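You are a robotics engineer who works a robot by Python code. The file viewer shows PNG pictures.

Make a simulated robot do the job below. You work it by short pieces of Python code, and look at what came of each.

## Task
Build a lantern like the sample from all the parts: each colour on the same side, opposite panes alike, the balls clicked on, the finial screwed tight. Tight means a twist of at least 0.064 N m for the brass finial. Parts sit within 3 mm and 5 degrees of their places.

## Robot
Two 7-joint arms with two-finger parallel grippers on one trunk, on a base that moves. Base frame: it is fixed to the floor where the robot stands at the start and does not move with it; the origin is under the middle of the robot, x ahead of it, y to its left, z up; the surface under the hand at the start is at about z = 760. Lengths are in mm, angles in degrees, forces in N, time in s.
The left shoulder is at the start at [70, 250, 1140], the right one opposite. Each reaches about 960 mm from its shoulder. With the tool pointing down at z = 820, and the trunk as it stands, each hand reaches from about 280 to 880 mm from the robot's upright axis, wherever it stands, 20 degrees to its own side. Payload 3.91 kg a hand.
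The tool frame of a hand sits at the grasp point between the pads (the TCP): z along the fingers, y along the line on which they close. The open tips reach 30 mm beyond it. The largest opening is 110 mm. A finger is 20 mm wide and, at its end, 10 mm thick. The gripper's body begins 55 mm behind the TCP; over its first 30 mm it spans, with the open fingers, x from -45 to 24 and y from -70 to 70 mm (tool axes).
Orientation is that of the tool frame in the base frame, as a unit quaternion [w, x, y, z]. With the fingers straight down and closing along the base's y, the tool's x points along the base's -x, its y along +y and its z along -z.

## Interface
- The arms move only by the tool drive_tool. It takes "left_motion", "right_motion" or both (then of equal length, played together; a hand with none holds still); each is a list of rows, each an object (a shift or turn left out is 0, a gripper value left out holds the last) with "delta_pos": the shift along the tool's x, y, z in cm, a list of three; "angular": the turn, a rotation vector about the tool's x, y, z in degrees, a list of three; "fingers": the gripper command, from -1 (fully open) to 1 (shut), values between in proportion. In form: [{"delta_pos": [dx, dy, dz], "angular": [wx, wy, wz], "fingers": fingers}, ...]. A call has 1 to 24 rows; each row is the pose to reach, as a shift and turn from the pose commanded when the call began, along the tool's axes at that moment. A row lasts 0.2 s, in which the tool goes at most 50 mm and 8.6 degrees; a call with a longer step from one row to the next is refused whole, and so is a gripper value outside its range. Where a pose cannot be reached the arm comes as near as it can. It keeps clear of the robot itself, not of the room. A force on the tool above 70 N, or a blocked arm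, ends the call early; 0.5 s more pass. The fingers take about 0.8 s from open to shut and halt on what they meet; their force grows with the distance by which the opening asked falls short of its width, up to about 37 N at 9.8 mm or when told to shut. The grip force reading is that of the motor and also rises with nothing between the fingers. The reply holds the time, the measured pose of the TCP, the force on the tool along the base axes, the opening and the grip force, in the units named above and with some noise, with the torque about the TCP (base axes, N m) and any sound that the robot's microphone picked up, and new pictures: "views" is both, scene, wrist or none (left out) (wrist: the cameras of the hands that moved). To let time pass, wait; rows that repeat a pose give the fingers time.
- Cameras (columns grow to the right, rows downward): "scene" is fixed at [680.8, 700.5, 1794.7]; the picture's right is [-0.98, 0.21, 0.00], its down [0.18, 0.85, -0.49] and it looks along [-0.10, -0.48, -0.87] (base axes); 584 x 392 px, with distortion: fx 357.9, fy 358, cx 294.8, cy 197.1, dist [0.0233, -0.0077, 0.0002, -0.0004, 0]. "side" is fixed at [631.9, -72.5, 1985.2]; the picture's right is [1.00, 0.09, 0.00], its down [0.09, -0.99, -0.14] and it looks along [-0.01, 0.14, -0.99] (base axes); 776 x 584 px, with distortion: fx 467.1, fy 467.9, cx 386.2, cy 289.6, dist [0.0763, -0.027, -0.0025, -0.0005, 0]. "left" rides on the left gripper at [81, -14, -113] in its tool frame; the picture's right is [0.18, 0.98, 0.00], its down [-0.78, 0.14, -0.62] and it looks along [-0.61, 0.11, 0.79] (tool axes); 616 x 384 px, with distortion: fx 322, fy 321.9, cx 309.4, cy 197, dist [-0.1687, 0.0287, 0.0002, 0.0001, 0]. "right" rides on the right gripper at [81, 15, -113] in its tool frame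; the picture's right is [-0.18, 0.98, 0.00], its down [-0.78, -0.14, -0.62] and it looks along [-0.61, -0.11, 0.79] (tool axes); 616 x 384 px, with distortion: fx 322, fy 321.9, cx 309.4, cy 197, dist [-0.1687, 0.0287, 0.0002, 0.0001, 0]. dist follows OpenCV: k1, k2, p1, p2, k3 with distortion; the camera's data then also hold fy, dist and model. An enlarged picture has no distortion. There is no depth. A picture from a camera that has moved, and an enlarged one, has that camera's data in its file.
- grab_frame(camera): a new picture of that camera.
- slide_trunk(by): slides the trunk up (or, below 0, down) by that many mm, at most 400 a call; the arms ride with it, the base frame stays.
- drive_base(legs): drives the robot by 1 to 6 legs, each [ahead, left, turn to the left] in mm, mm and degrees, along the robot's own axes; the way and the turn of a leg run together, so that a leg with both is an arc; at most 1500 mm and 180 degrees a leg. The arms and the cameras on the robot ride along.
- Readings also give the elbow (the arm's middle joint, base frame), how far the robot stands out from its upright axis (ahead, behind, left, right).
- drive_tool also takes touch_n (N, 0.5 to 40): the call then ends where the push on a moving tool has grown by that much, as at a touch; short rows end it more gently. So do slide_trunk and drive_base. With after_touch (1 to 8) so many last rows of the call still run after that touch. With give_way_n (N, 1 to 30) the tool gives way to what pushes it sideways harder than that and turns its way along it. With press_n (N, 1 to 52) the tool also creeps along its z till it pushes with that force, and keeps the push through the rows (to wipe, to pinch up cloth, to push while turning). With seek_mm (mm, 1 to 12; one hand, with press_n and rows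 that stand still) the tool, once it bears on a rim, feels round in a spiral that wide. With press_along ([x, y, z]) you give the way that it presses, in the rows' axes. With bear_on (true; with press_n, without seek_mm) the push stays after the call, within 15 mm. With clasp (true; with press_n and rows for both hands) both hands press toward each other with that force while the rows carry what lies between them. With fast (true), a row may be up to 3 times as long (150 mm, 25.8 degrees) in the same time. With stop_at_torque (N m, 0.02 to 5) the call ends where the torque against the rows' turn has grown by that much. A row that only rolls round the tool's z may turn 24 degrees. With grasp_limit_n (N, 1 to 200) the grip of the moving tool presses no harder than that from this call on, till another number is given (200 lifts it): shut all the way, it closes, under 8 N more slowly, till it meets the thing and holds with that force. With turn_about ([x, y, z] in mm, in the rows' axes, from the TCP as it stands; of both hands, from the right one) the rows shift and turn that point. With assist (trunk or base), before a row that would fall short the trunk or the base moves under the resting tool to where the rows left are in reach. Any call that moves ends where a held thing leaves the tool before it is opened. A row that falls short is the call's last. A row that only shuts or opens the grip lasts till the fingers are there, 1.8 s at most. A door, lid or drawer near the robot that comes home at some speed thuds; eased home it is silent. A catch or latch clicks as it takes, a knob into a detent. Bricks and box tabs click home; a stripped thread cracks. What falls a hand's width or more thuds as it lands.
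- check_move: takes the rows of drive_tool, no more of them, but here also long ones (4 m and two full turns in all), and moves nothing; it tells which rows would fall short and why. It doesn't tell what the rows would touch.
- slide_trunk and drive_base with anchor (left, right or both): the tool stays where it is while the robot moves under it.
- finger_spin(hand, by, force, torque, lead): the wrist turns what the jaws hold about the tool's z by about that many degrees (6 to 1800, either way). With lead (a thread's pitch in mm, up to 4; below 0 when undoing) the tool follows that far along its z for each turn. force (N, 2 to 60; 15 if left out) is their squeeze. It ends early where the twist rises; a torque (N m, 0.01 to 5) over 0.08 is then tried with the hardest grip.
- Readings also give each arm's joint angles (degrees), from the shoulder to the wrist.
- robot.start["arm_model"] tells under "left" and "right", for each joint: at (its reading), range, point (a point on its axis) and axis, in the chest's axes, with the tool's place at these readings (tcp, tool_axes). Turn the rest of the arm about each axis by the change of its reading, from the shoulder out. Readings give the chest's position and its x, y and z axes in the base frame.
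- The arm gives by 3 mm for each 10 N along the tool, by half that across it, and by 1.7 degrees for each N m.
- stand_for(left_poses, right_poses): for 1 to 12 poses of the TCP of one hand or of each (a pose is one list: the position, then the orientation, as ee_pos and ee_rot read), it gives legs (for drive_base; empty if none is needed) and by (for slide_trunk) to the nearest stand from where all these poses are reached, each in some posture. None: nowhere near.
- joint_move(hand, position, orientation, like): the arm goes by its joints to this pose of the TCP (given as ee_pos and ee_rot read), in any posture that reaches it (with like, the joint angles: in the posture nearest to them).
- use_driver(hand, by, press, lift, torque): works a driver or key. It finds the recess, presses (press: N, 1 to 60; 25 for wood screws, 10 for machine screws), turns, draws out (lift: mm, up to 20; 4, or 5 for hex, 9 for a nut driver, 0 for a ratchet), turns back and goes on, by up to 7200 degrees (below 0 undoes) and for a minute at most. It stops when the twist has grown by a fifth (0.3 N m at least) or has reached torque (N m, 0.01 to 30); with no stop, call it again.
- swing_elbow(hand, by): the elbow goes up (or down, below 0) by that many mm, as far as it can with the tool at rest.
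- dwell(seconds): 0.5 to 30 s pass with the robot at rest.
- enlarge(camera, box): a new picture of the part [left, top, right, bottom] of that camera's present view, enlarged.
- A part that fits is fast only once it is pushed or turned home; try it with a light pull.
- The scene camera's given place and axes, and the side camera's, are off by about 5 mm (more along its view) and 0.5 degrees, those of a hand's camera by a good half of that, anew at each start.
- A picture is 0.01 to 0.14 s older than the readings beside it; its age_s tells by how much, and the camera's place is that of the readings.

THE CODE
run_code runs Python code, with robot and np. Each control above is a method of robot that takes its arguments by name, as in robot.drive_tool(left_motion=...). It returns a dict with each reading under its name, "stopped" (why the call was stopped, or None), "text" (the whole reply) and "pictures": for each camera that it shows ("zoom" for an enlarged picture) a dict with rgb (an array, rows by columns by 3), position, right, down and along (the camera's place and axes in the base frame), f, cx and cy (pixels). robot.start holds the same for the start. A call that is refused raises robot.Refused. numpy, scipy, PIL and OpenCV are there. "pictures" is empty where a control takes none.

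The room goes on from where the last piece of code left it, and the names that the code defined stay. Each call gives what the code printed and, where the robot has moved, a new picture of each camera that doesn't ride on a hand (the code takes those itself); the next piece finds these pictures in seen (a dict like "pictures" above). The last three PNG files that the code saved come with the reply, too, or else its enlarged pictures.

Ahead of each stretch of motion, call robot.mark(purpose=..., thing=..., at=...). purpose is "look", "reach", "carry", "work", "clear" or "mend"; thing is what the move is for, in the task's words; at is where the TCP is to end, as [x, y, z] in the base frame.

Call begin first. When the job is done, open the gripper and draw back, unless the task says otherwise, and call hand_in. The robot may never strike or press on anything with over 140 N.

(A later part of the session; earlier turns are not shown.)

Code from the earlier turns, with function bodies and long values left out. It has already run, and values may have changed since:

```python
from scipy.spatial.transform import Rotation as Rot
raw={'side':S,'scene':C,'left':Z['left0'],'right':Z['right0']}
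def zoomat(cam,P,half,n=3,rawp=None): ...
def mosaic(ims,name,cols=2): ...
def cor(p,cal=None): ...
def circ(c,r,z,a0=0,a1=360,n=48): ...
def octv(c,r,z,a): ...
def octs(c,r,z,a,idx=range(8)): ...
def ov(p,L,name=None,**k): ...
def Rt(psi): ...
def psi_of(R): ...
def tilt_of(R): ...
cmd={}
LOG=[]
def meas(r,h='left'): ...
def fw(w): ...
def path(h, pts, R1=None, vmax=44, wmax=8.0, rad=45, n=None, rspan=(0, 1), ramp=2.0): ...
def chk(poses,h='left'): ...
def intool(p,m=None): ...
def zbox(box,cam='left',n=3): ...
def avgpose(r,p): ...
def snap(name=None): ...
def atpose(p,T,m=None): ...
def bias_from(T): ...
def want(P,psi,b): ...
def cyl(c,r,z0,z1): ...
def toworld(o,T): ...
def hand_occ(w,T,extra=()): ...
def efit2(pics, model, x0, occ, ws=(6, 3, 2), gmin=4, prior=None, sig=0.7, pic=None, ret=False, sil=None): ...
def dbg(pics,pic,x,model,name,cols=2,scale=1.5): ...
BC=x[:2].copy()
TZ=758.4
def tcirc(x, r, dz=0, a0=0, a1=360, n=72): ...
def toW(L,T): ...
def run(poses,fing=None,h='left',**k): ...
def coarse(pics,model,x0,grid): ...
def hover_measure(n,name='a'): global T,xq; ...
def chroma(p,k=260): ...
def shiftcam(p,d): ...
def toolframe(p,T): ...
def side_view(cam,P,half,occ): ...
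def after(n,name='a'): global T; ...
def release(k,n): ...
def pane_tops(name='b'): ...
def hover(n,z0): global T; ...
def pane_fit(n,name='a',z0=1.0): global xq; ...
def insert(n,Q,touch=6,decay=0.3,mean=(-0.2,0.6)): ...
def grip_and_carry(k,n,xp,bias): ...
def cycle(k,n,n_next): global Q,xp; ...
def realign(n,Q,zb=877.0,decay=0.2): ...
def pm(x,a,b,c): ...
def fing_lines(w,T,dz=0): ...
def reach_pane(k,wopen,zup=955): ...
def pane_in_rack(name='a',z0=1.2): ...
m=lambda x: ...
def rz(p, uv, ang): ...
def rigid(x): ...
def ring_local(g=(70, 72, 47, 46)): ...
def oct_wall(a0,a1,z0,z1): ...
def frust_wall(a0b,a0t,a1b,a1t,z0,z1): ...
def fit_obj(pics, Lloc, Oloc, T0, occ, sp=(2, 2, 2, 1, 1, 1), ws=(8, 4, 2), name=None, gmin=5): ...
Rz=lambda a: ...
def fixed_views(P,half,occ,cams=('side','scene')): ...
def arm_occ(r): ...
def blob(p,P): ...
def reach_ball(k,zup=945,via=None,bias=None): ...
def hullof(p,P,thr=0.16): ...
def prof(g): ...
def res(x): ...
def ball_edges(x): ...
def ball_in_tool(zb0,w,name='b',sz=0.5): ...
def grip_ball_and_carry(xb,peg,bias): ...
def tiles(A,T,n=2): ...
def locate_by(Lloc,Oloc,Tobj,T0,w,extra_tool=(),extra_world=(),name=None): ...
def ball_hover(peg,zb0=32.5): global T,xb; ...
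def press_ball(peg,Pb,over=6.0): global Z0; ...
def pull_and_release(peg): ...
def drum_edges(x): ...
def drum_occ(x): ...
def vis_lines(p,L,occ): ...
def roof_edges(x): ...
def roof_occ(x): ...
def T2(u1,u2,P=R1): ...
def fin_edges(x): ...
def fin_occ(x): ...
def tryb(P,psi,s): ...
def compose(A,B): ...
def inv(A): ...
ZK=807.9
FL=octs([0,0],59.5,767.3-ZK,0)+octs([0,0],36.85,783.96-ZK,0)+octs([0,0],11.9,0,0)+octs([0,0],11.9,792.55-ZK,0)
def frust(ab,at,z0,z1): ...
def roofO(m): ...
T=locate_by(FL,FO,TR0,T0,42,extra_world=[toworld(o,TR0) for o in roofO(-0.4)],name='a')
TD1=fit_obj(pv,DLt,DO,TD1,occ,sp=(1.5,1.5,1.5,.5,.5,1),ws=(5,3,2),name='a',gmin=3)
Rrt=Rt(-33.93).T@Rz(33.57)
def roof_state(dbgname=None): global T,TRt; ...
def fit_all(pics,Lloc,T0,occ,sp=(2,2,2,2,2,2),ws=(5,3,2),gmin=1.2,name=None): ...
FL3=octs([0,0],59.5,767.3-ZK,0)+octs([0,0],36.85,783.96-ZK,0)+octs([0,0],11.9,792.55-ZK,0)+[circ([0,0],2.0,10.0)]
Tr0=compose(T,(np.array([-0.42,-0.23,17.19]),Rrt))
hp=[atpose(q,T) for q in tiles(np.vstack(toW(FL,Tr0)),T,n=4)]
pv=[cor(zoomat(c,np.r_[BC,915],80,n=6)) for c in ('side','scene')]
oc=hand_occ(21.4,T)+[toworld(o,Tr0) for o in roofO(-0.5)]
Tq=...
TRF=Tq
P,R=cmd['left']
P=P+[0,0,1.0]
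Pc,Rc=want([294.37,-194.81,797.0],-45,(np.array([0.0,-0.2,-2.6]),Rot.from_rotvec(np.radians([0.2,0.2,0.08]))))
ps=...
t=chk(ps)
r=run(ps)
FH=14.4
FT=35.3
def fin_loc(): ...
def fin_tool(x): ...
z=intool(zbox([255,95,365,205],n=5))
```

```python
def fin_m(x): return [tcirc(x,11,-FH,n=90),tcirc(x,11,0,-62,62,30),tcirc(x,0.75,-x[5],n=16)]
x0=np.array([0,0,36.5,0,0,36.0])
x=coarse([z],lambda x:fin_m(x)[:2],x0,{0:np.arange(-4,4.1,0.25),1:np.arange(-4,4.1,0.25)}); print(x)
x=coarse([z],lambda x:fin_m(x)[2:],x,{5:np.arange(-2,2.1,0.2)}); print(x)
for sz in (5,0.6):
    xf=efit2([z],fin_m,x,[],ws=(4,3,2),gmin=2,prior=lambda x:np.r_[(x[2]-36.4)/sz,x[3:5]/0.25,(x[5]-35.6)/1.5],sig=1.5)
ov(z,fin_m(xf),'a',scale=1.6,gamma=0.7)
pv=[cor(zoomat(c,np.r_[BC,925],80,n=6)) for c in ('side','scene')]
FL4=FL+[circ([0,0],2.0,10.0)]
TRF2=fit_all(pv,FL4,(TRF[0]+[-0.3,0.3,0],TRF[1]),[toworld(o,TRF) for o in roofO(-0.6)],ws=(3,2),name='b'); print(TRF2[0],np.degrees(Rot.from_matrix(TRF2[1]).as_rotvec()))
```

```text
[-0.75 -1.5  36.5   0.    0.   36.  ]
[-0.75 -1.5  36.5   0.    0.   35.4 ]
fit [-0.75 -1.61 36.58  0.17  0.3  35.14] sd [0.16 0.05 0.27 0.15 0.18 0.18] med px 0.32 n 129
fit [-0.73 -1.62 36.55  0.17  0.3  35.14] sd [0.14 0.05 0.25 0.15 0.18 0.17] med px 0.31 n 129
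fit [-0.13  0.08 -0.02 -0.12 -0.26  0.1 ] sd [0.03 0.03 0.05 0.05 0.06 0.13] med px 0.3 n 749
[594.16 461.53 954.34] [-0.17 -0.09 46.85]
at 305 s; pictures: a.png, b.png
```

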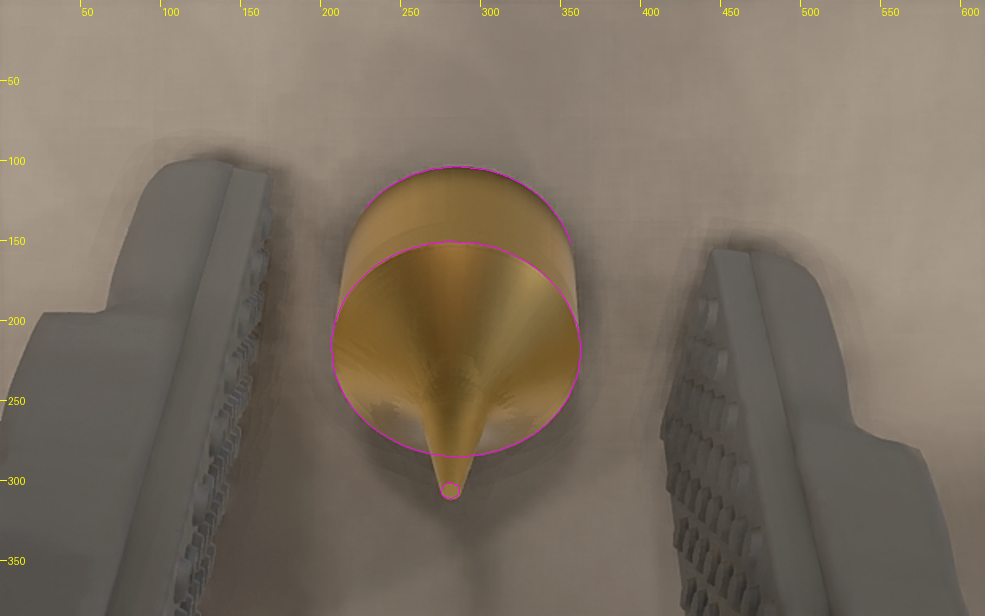

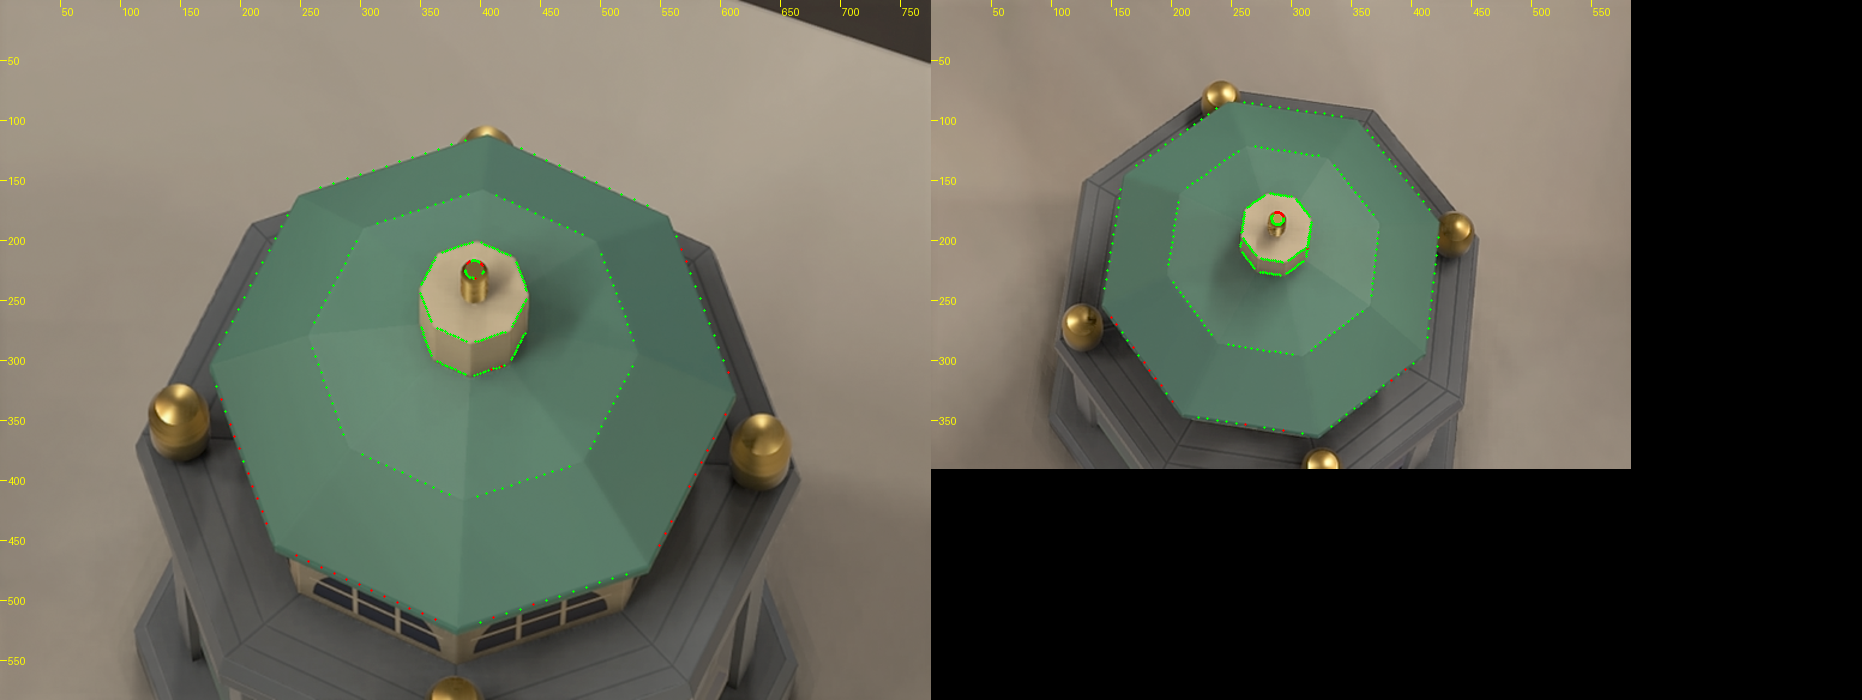

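```python
P,R=cmd['left']; Pn=P+R@np.array([xf[0],xf[1],xf[2]-33.6])
r=run([(Pn,R)]*3,[fw(32),fw(28),1.0]); assert 19<r['left_grip_width']<23.5
z=intool(zbox([255,95,365,205],n=5))
xg=efit2([z],fin_m,np.array([0,0,33.6,0.1,0.2,35.14]),hand_occ(23,(np.zeros(3),np.eye(3))),ws=(6,4,2),gmin=2,prior=lambda x:np.r_[(x[2]-33.6)/0.8,x[3:5]/0.7,(x[5]-35.14)/0.05],sig=1.5)
ov(z,fin_m(xg),'a',scale=1.6,gamma=0.7)
robot.mark(purpose='carry',thing='brass finial onto the stud of the roof',at=[594.4,461.3,996.0])
Pb,Rb=want([594.4,461.3,968.8+33.6],-21,(np.array([0.0,-0.9,0.6]),Rot.from_rotvec(np.radians([0.2,0.17,-0.15]))))
ps=path('left',[[Pn[0]+3,Pn[1]+5,868],[470,50,925],[565,300,1025],Pb+[0,0,28],Pb],Rb,rad=[42,100,70,18],vmax=43,ramp=3.4,rspan=(0.1,0.85)); t=chk(ps)
for p_,R_ in ps: print(p_,round(np.linalg.norm(p_[:2]-BC)),round(p_[2]-33.6))
```

```text
t 306.1 P [ 294.4 -194.4  793.4] psi -45.03 tilt [0.13 0.32] F [-0.2, -0.4, 0.8] T [0.01, 0.02, 0.0] w 21.2 gf 37.2 q [67, -5, -102, 86, 67, -79, 86] d [ 0.65  1.88 -3.25]
    ['left_mean force: [-0.22, 0.21, -0.09]']
fit [-0.23 -0.11 33.97  0.35  0.25 35.13] sd [0.14 0.06 0.25 0.18 0.17 0.05] med px 0.26 n 115
23 rows: every row is in reach
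[ 294.01 -195.84  802.83] 721 769
[ 294.79 -194.55  821.34] 720 788
[ 299.9  -187.1   850.47] 711 817
[ 319.75 -159.26  873.89] 677 840
[ 343.63 -125.99  883.42] 637 850
[367.75 -92.4  891.36] 597 858
[391.87 -58.81 899.29] 557 866
[415.94 -25.2  907.26] 517 874
[438.44   9.17 916.44] 477 883
[458.69  44.45 927.24] 437 894
[477.02  80.37 939.34] 397 906
[493.73 116.71 952.47] 358 919
[509.05 153.35 966.45] 318 933
[523.27 190.18 981.07] 279 947
[537.28 227.05 995.82] 240 962
[ 550.82  264.46 1009.53] 200 976
[ 562.51  303.71 1019.22] 159 986
[ 572.34  344.21 1025.05] 118 991
[ 580.49  385.43 1027.53] 76 994
[ 587.99  426.84 1028.75] 34 995
[ 593.32  456.26 1025.16] 4 992
[ 594.38  462.1  1007.99] 2 974
[ 594.4  462.2 1001.8] 2 968
at 306 s; pictures: scene, side, a.png
```

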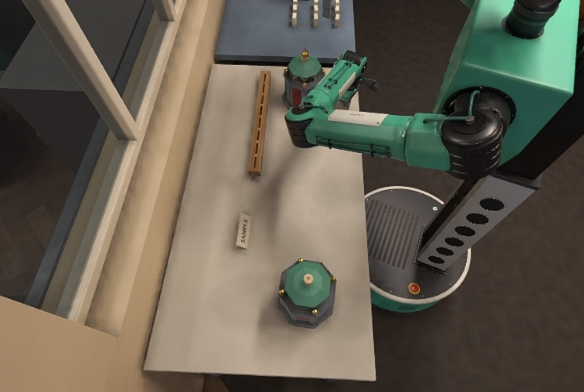

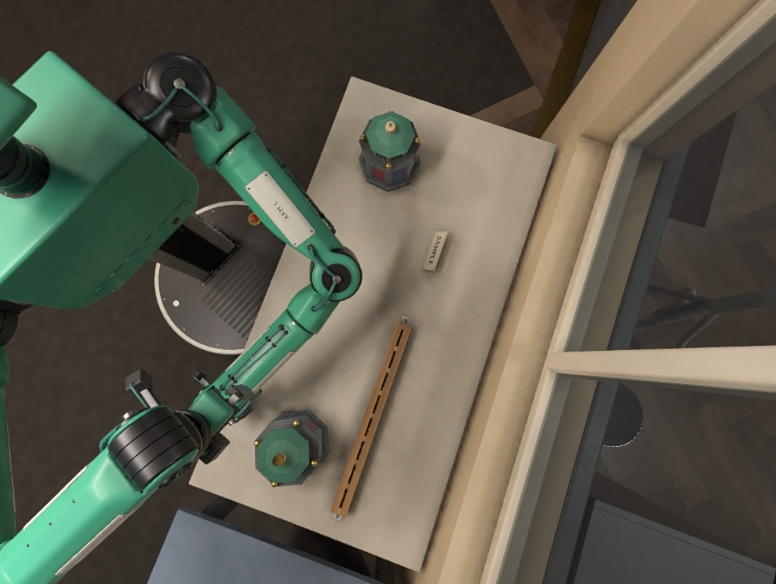

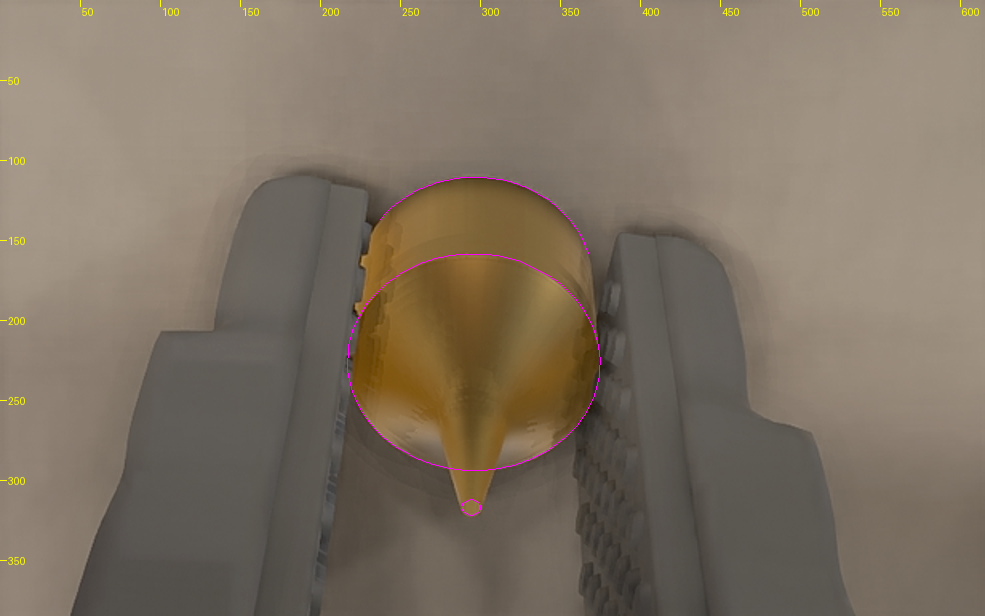

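```python
assert 'every row' in t
r=run(ps); print(r['left_elbow'],r['stopped'])
TROOF=(np.array([594.3,461.4,954.33]),Rz(46.85))
FL5=octs([0,0],59.5,767.3-ZK,0)+octs([0,0],36.85,783.96-ZK,0)+octs([0,0],11.9,792.55-ZK,0)
def fin_state(w=21.2,zb=None,pics=True):
    global T,xg
    snap(); T0=avgpose(LOG[-1],raw['left'])
    hp=[atpose(q,T0) for q in tiles(np.vstack(toW(FL5,TROOF)),T0,n=3)]
    oc=hand_occ(w,T0,[cyl([0,0],12,-3,36)])+[toworld(o,TROOF) for o in roofO(-0.5)]
    # the near rim shows two edges; keep the creases and the far outline
    Tq=fit_all(hp,FL5,TROOF,oc,sp=(1.5,1.5,1.5,.12,.12,.2),ws=(7,4,2),name='b' if pics else None)
    dR=TROOF[1]@Tq[1].T; T=(TROOF[0]+dR@(T0[0]-Tq[0]),dR@T0[1]); b=bias_from(T)
    print('located',T[0],'psi %.2f'%psi_of(T[1]),'tilt',tilt_of(T[1]),'bias',b[0],np.degrees(b[1].as_rotvec()))
    z=intool(zbox([255,95,365,205],n=5)); z0=zb or xg[2]
    xg=efit2([z],fin_m,np.r_[xg[:2],z0,xg[3:]],hand_occ(w+1.8,(np.zeros(3),np.eye(3))),ws=(6,4,2),gmin=2,prior=lambda x:np.r_[(x[2]-z0)/1.0,x[3:5]/1.0,(x[5]-35.14)/0.05],sig=1.5)
    Pb=T[0]+T[1]@xg[:3]; ax=-T[1]@Rot.from_rotvec(np.radians([xg[3],xg[4],0])).as_matrix()[:,2]
    print('finial bottom - knob top',Pb-TROOF[0],'lean',np.degrees(ax[:2]))
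    if pics:
        L=toW(fin_m(xg),T)+[circ(TROOF[0],3,963)]+octs(TROOF[0],11.9,954.33,46.85)
        mosaic([ov(atpose(z,T),L,scale=1.4,gamma=0.7),ov(cor(zoomat('side',np.r_[TROOF[0][:2],968],28,n=5)),L,scale=0.92,gamma=0.7)],'a')
    return Pb
Pb=fin_state()
```

```text
t 311.8 P [ 596.1  461.2 1001.8] psi -20.87 tilt [0.04 0.23] F [0.1, 1.1, -0.6] T [0.04, -0.01, 0.0] w 21.2 gf 37.2 q [87, 114, -93, 129, 87, -85, 30] d [ 1.7 -1.   0. ]
[345.2, 734.5, 1228.8] None
cam-derived TCP [ 594.39  462.51 1000.93] d [-0.01  0.31 -0.87] [ 0.43  0.32 -0.07]
fit [ 0.35  0.22 -0.68  0.02  0.24  0.03] sd [0.04 0.03 0.08 0.05 0.07 0.08] med px 0.28 n 260
located [ 594.7   461.65 1002.04] psi -20.93 tilt [0.18 0.21] bias [ 0.3  -0.55  0.24] [ 0.41 -0.01 -0.07]
fit [-0.33 -0.1  34.11  0.36  0.35 35.13] sd [0.14 0.07 0.27 0.18 0.18 0.05] med px 0.25 n 108
finial bottom - knob top [ 0.79  0.16 13.6 ] lean [ 0.27 -0.  ]
at 312 s; pictures: scene, side, b.png, a.png
```

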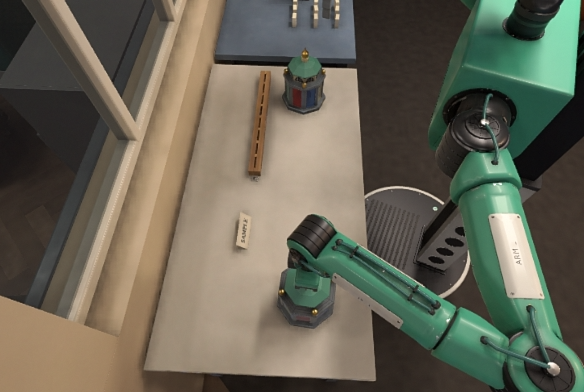

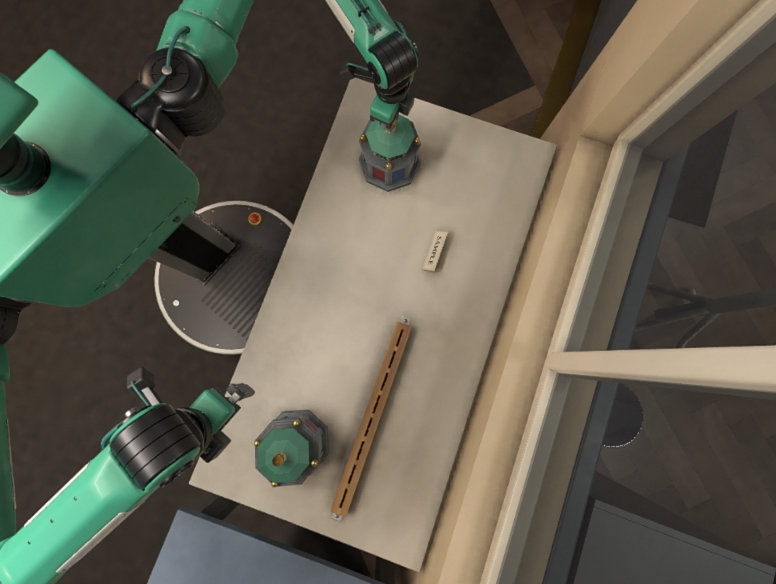

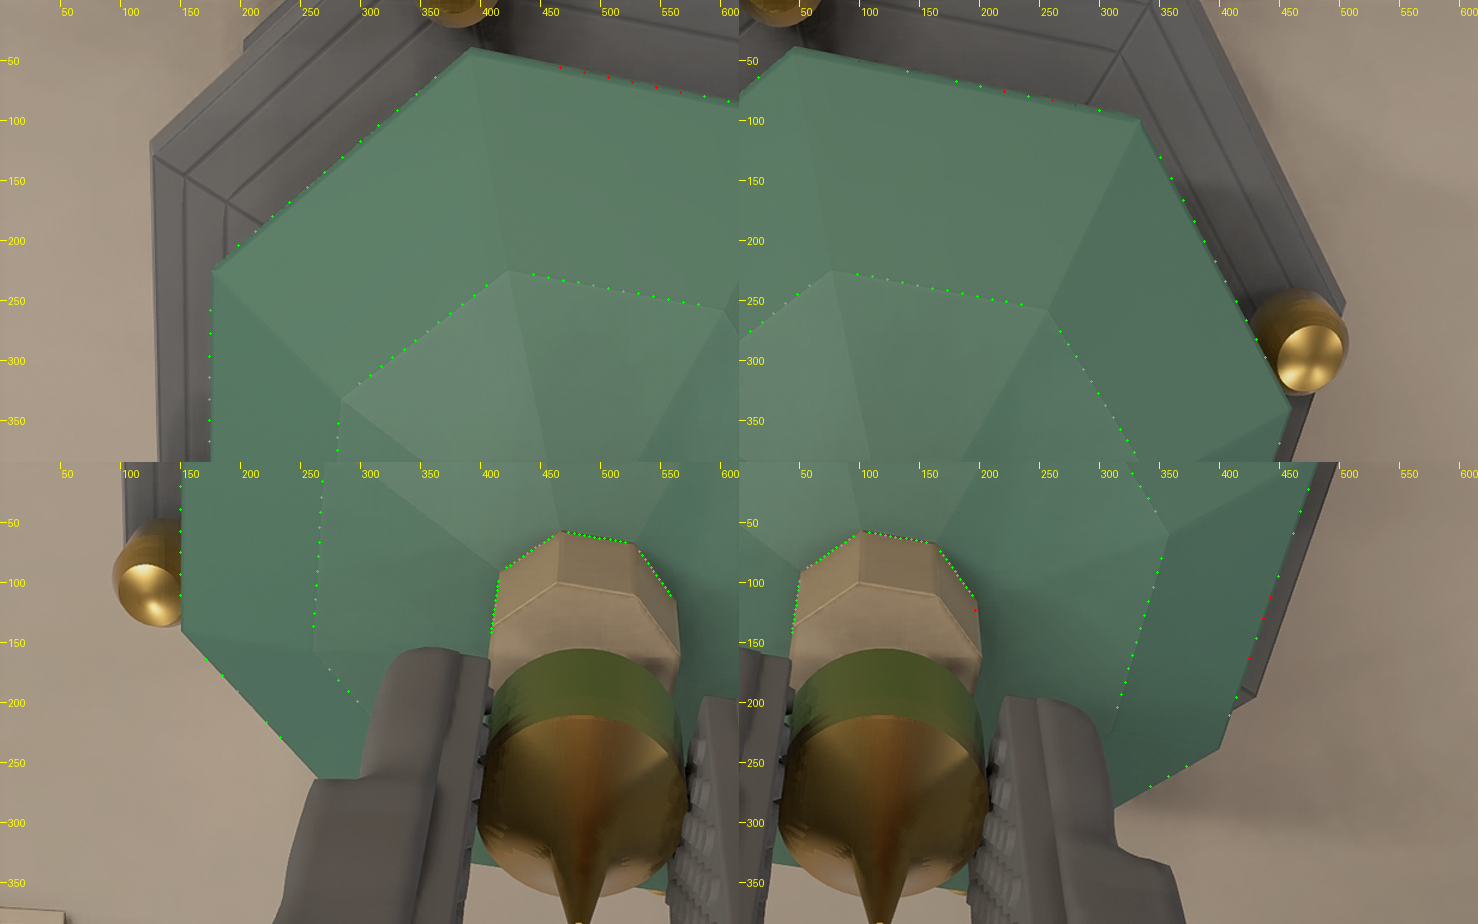

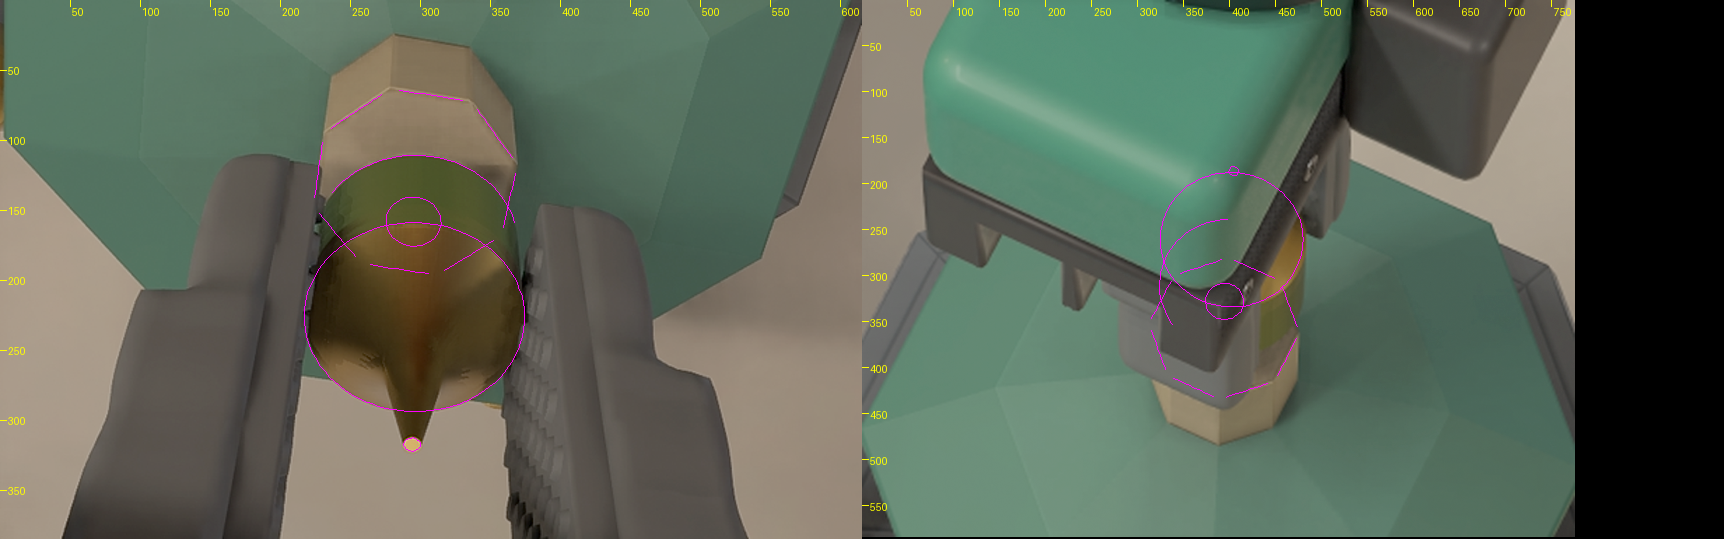

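```python
robot.mark(purpose='carry',thing='brass finial onto the stud of the roof',at=[594.3,461.4,995.0])
P,R=cmd['left']; Q=P+[-0.95,-0.2,0]; Rq=Rot.from_rotvec(np.radians([-0.21,0.18,0])).as_matrix()@R
r=run([(Q+[0,0,z],Rq) for z in np.arange(-1.0,-13.1,-1.5)],touch_n=4); print(r['stopped'])
Pb=fin_state()
```

```text
t 313.8 P [593.8 462.  993.4] psi -20.87 tilt [0.02 0.11] F [-1.0, -0.7, 0.4] T [-0.02, 0.02, 0.02] w 21.2 gf 36.7 q [86, 114, -94, 129, 86, -83, 30] d [0.35 0.   0.  ]
    ["stopped in row 8 (left hand): the force on the tool changed by as much as was asked; the commanded pose now lies on the row's line, as far along as the tool got"]
stopped in row 8 (left hand): the force on the tool changed by as much as was asked; the commanded pose now lies on the row's line, as far along as the tool got
cam-derived TCP [594.79 461.39 992.24] d [ 1.34 -0.61 -1.16] [ 0.47  0.09 -0.05]
fit [ 0.88  0.05 -1.04 -0.15  0.28  0.13] sd [0.04 0.03 0.08 0.05 0.07 0.08] med px 0.3 n 234
located [593.22 461.54 993.85] psi -21.01 tilt [0.24 0.24] bias [-0.23 -0.46  0.45] [ 0.65 -0.25 -0.16]
fit [-0.34 -0.1  34.13  0.28  0.37 35.13] sd [0.15 0.06 0.27 0.17 0.18 0.05] med px 0.22 n 106
finial bottom - knob top [-0.66  0.06  5.39] lean [ 0.21 -0.11]
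at 314 s; pictures: scene, side, b.png, a.png
```

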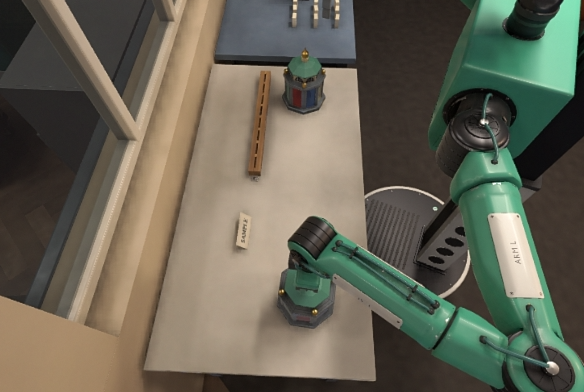

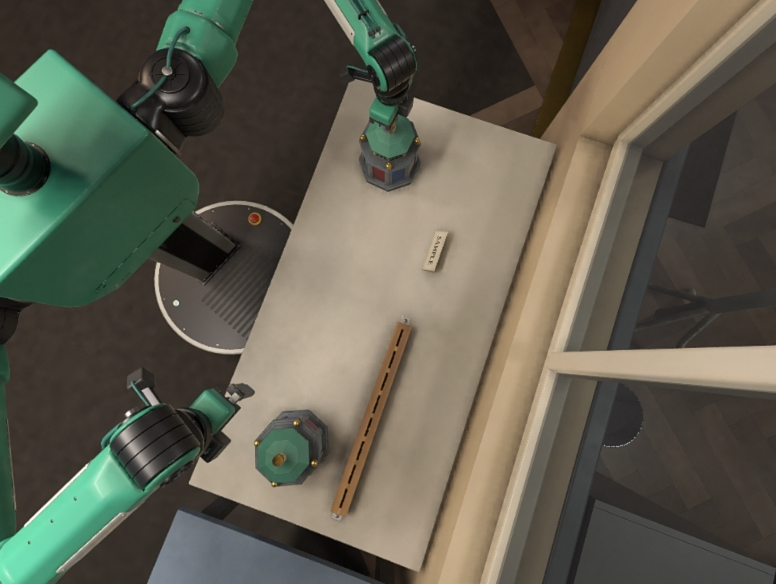

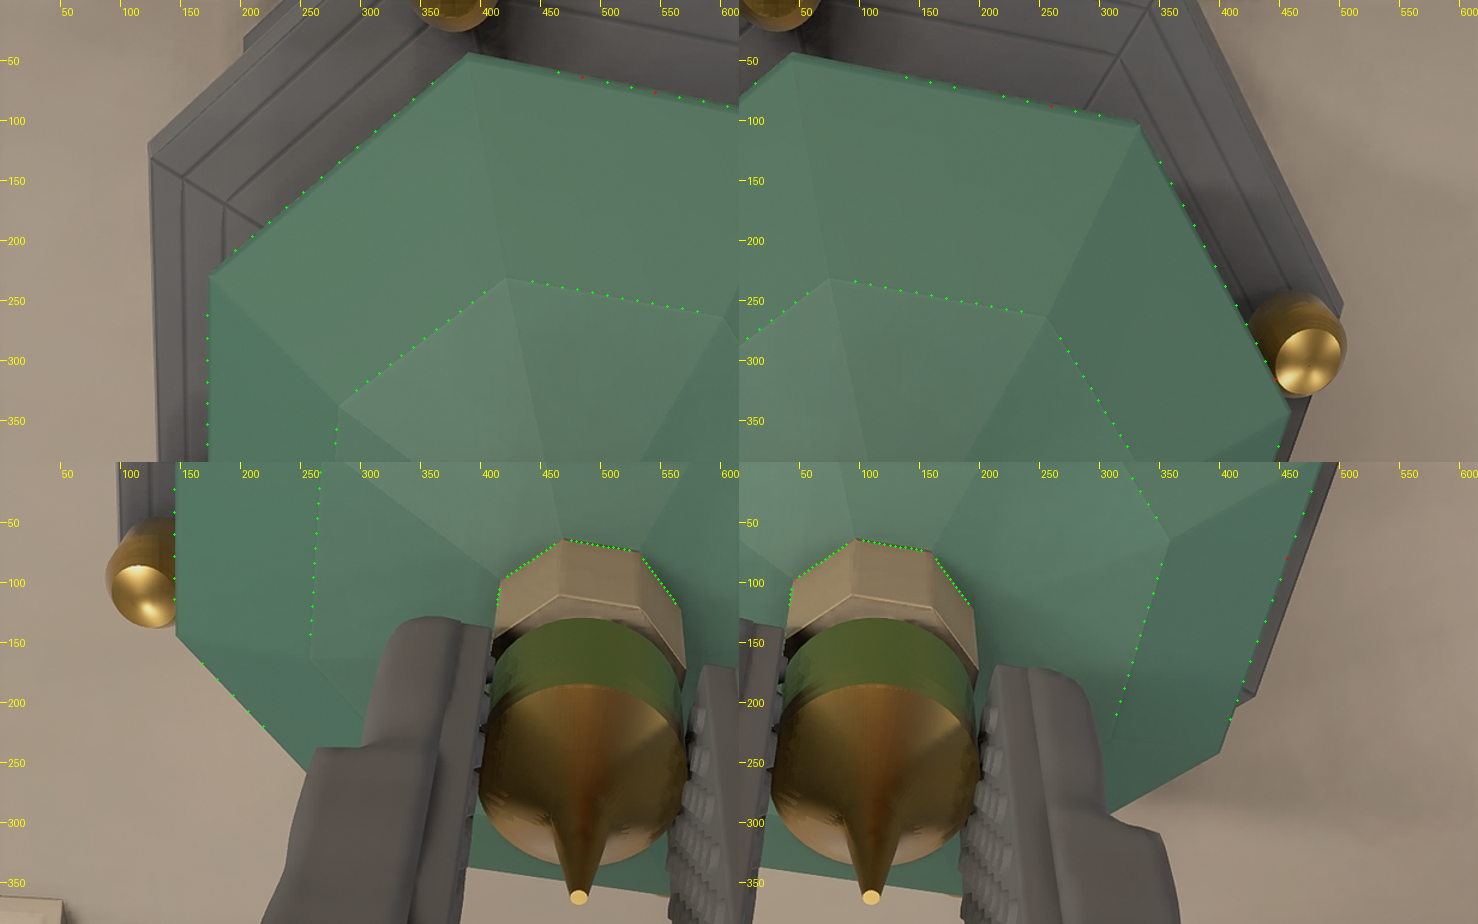

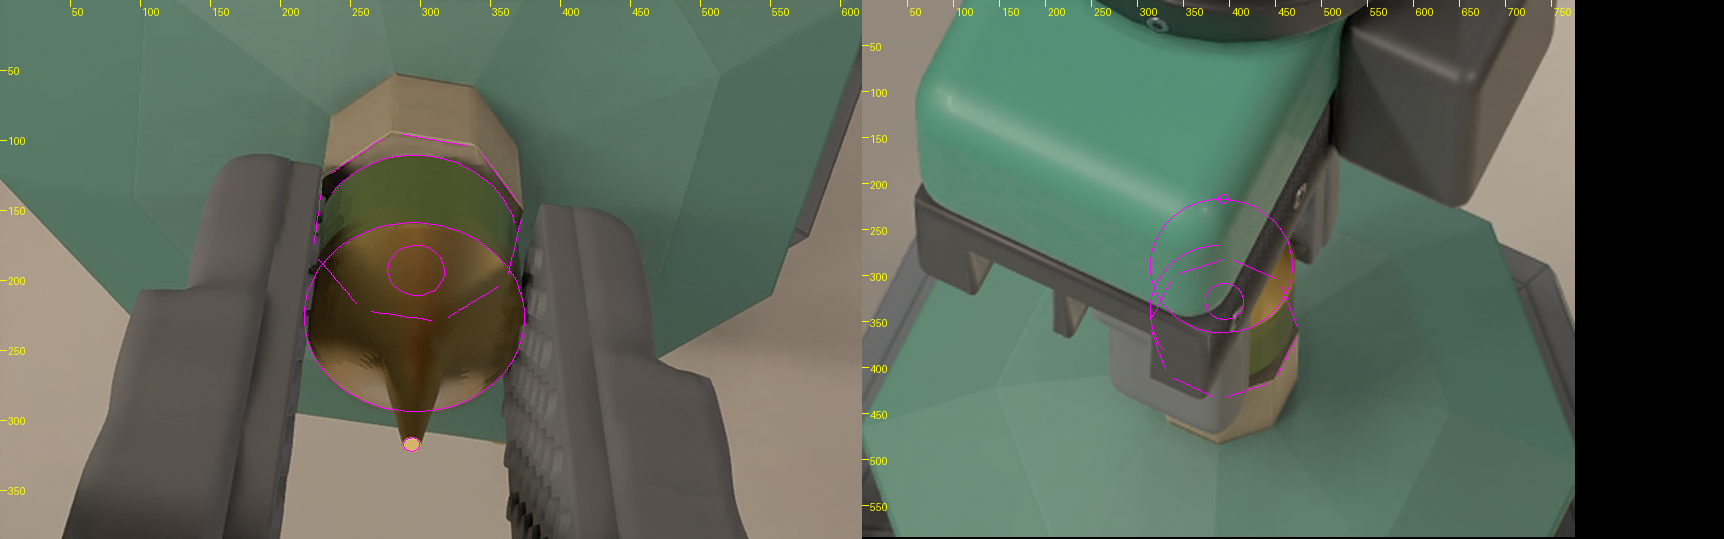

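```python
robot.mark(purpose='work',thing='brass finial: screw it tight',at=[594.3,461.4,988.5])
r=robot.finger_spin(hand='left',by=720,force=15,torque=0.1,lead=1.0); print(r['text']); LOG.append(r)
P,R=meas(r); cmd['left']=(np.r_[cmd['left'][0][:2],P[2]],Rt(psi_of(R)))
Pb=fin_state(w=r['left_grip_width'])
```

```text
t: 349.5
left_ee_pos: [594.0, 461.5, 992.4]
left_ee_rot: [0.004, 0.982, -0.187, -0.005]
left_force: [-0.9, 0.2, -0.9]
left_mean force: [-0.17, -0.43, 0.04]
left_wrist_torque: [0.04, 0.01, -0.01]
left_grip_width: 34.4
left_gripper_force: 0.0
left_joint angles: [36.6, 118.8, -61.8, 129.0, 96.5, -59.6, -151.9]
left_elbow: [371.3, 696.2, 1373.7]
right_ee_pos: [380.3, -189.7, 1228.8]
right_ee_rot: [-0.002, 0.303, 0.953, -0.001]
right_force: [0.4, -0.4, 0.1]
right_mean force: [0.15, -0.07, -0.03]
right_wrist_torque: [0.01, -0.02, 0.01]
right_grip_width: 110.1
right_gripper_force: 0.1
right_joint angles: [100.3, 32.8, -71.1, 109.0, -73.1, 109.9, -99.3]
right_elbow: [120.2, -421.8, 1290.4]
trunk travel left (down, up): [-658.0, 282.0]
robot x, y, heading: [49.2, 186.3, -35.2]
stands out: [534.0, 290.0, 683.0, 526.0]
chest position: [48.0, 180.4, 1222.1]
chest axes: [[0.8177, -0.5756, -0.0026], [0.5756, 0.8177, -0.0012], [0.0028, -0.0005, 1.0]]
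fingers rolled: 720.0
strokes: 5
cam-derived TCP [594.38 462.59 991.  ] d [ 0.93  0.59 -1.4 ] [-0.28  0.62 -0.06]
fit [-0.58  0.77 -0.41 -0.1  -0.09 -1.47] sd [0.04 0.04 0.09 0.06 0.07 0.11] med px 0.5 n 202
located [594.83 461.22 992.11] psi 159.88 tilt [-0.72 -0.23] bias [ 1.38 -0.78 -0.29] [-0.22  0.72  1.45]
fit [ 0.26 -0.33 34.42  0.62  1.05 35.13] sd [0.13 0.06 0.24 0.17 0.18 0.05] med px 0.26 n 132
finial bottom - knob top [ 0.46 -0.09  3.36] lean [-0.48  0.01]
at 350 s; pictures: scene, side, b.png, a.png
```

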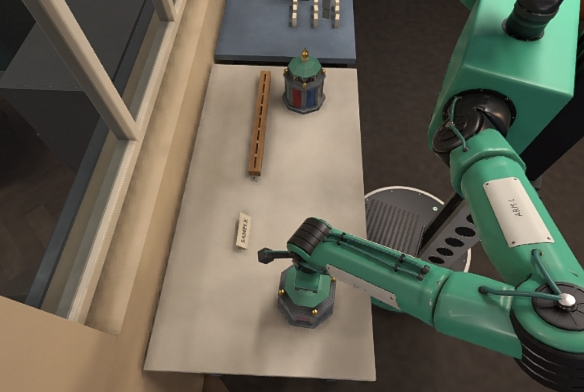

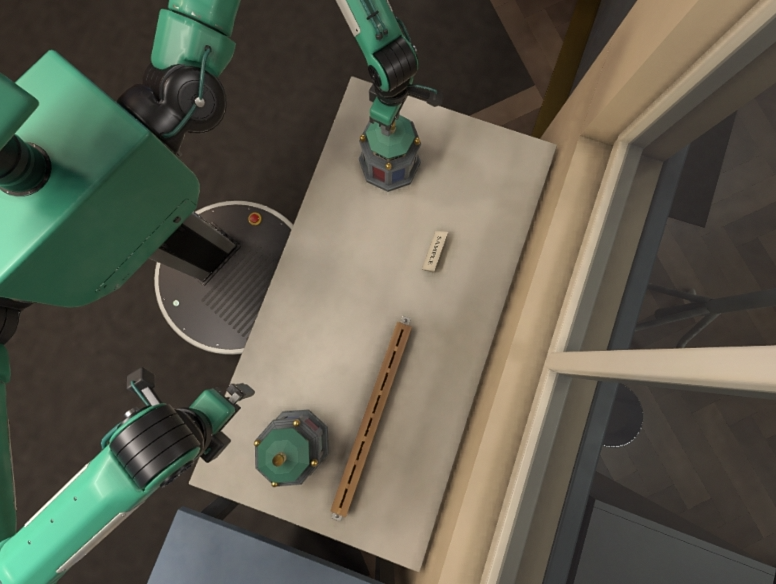

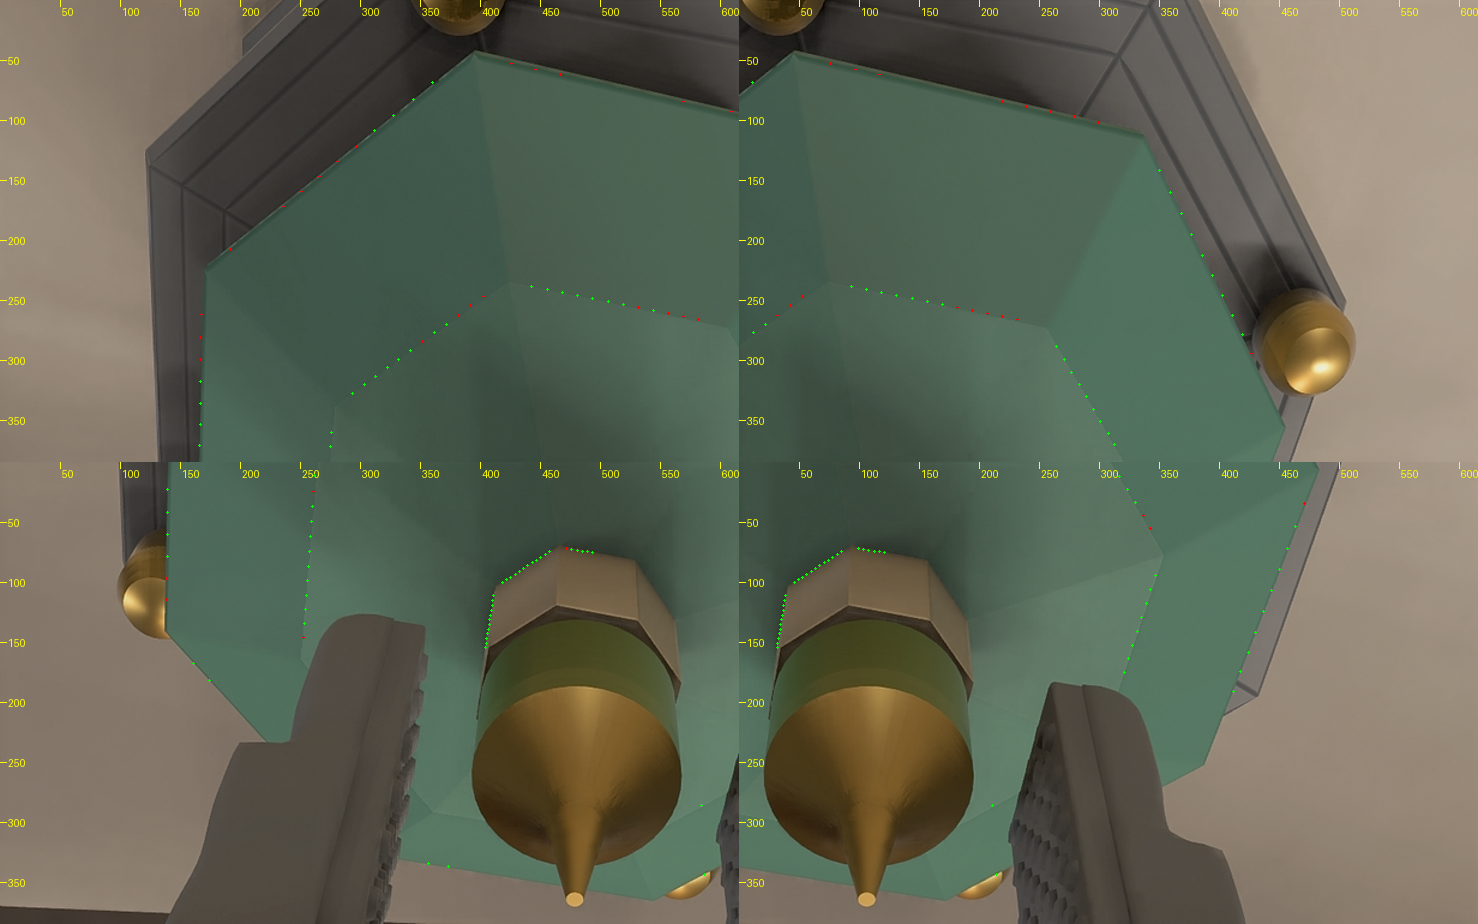

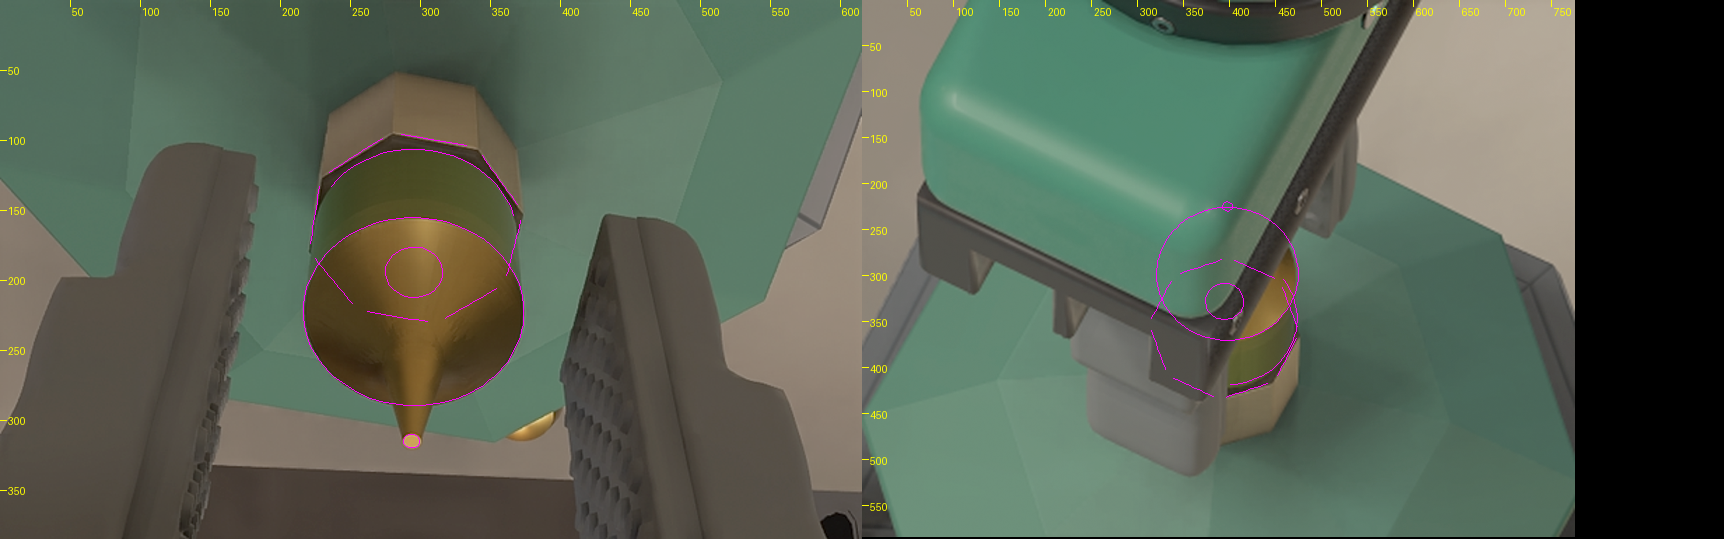

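```python
robot.mark(purpose='work',thing='brass finial: screw it tight',at=[594.3,461.4,989.0])
r=robot.finger_spin(hand='left',by=1440,force=15,torque=0.1,lead=1.0); print(r['text']); LOG.append(r)
P,R=meas(r); cmd['left']=(np.r_[cmd['left'][0][:2],P[2]],Rt(psi_of(R)))
TROOF=(TROOF[0],Rz(44.5))
Pb=fin_state(w=r['left_grip_width'])
```

```text
t: 406.6
left_ee_pos: [595.3, 461.6, 988.5]
left_ee_rot: [-0.003, 0.452, 0.892, -0.006]
left_force: [-0.3, 1.0, 0.0]
left_mean force: [0.12, -0.24, -0.14]
left_wrist_torque: [0.04, 0.02, -0.03]
left_grip_width: 34.4
left_gripper_force: 0.0
left_joint angles: [24.3, 122.2, -55.7, 129.0, 99.9, -51.7, -5.1]
left_elbow: [384.0, 673.2, 1409.8]
right_ee_pos: [380.3, -189.6, 1228.8]
right_ee_rot: [-0.002, 0.303, 0.953, -0.001]
right_force: [-0.5, -0.1, -0.4]
right_mean force: [-0.05, -0.14, 0.13]
right_wrist_torque: [-0.03, 0.0, -0.01]
right_grip_width: 110.1
right_gripper_force: 0.0
right_joint angles: [100.3, 32.8, -71.1, 109.0, -73.0, 109.9, -99.3]
right_elbow: [120.2, -421.8, 1290.4]
trunk travel left (down, up): [-656.0, 284.0]
robot x, y, heading: [49.2, 186.3, -35.2]
stands out: [533.0, 290.0, 674.0, 526.0]
chest position: [48.0, 180.4, 1222.1]
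chest axes: [[0.8177, -0.5756, -0.0026], [0.5756, 0.8177, -0.0012], [0.0028, -0.0005, 1.0]]
fingers rolled: 729.0
strokes: 7
stopped: the twist at the wrist rose to the torque asked for
cam-derived TCP [593.67 462.14 987.81] d [ 0.22  0.14 -0.69] [-0.31  0.79  0.08]
fit [ 0.52 -0.21 -0.46  0.03  0.09  1.02] sd [0.04 0.04 0.09 0.06 0.06 0.1 ] med px 0.42 n 240
located [593.92 462.11 988.61] psi -54.72 tilt [-0.62 -0.41] bias [0.47 0.11 0.11] [-0.41  0.62 -0.98]
fit [-0.35  0.16 33.31 -0.49  0.64 35.13] sd [0.15 0.08 0.25 0.24 0.21 0.05] med px 0.33 n 119
finial bottom - knob top [-0.41  0.27  0.98] lean [ 0.59 -0.4 ]
at 407 s; pictures: scene, side, b.png, a.png
```

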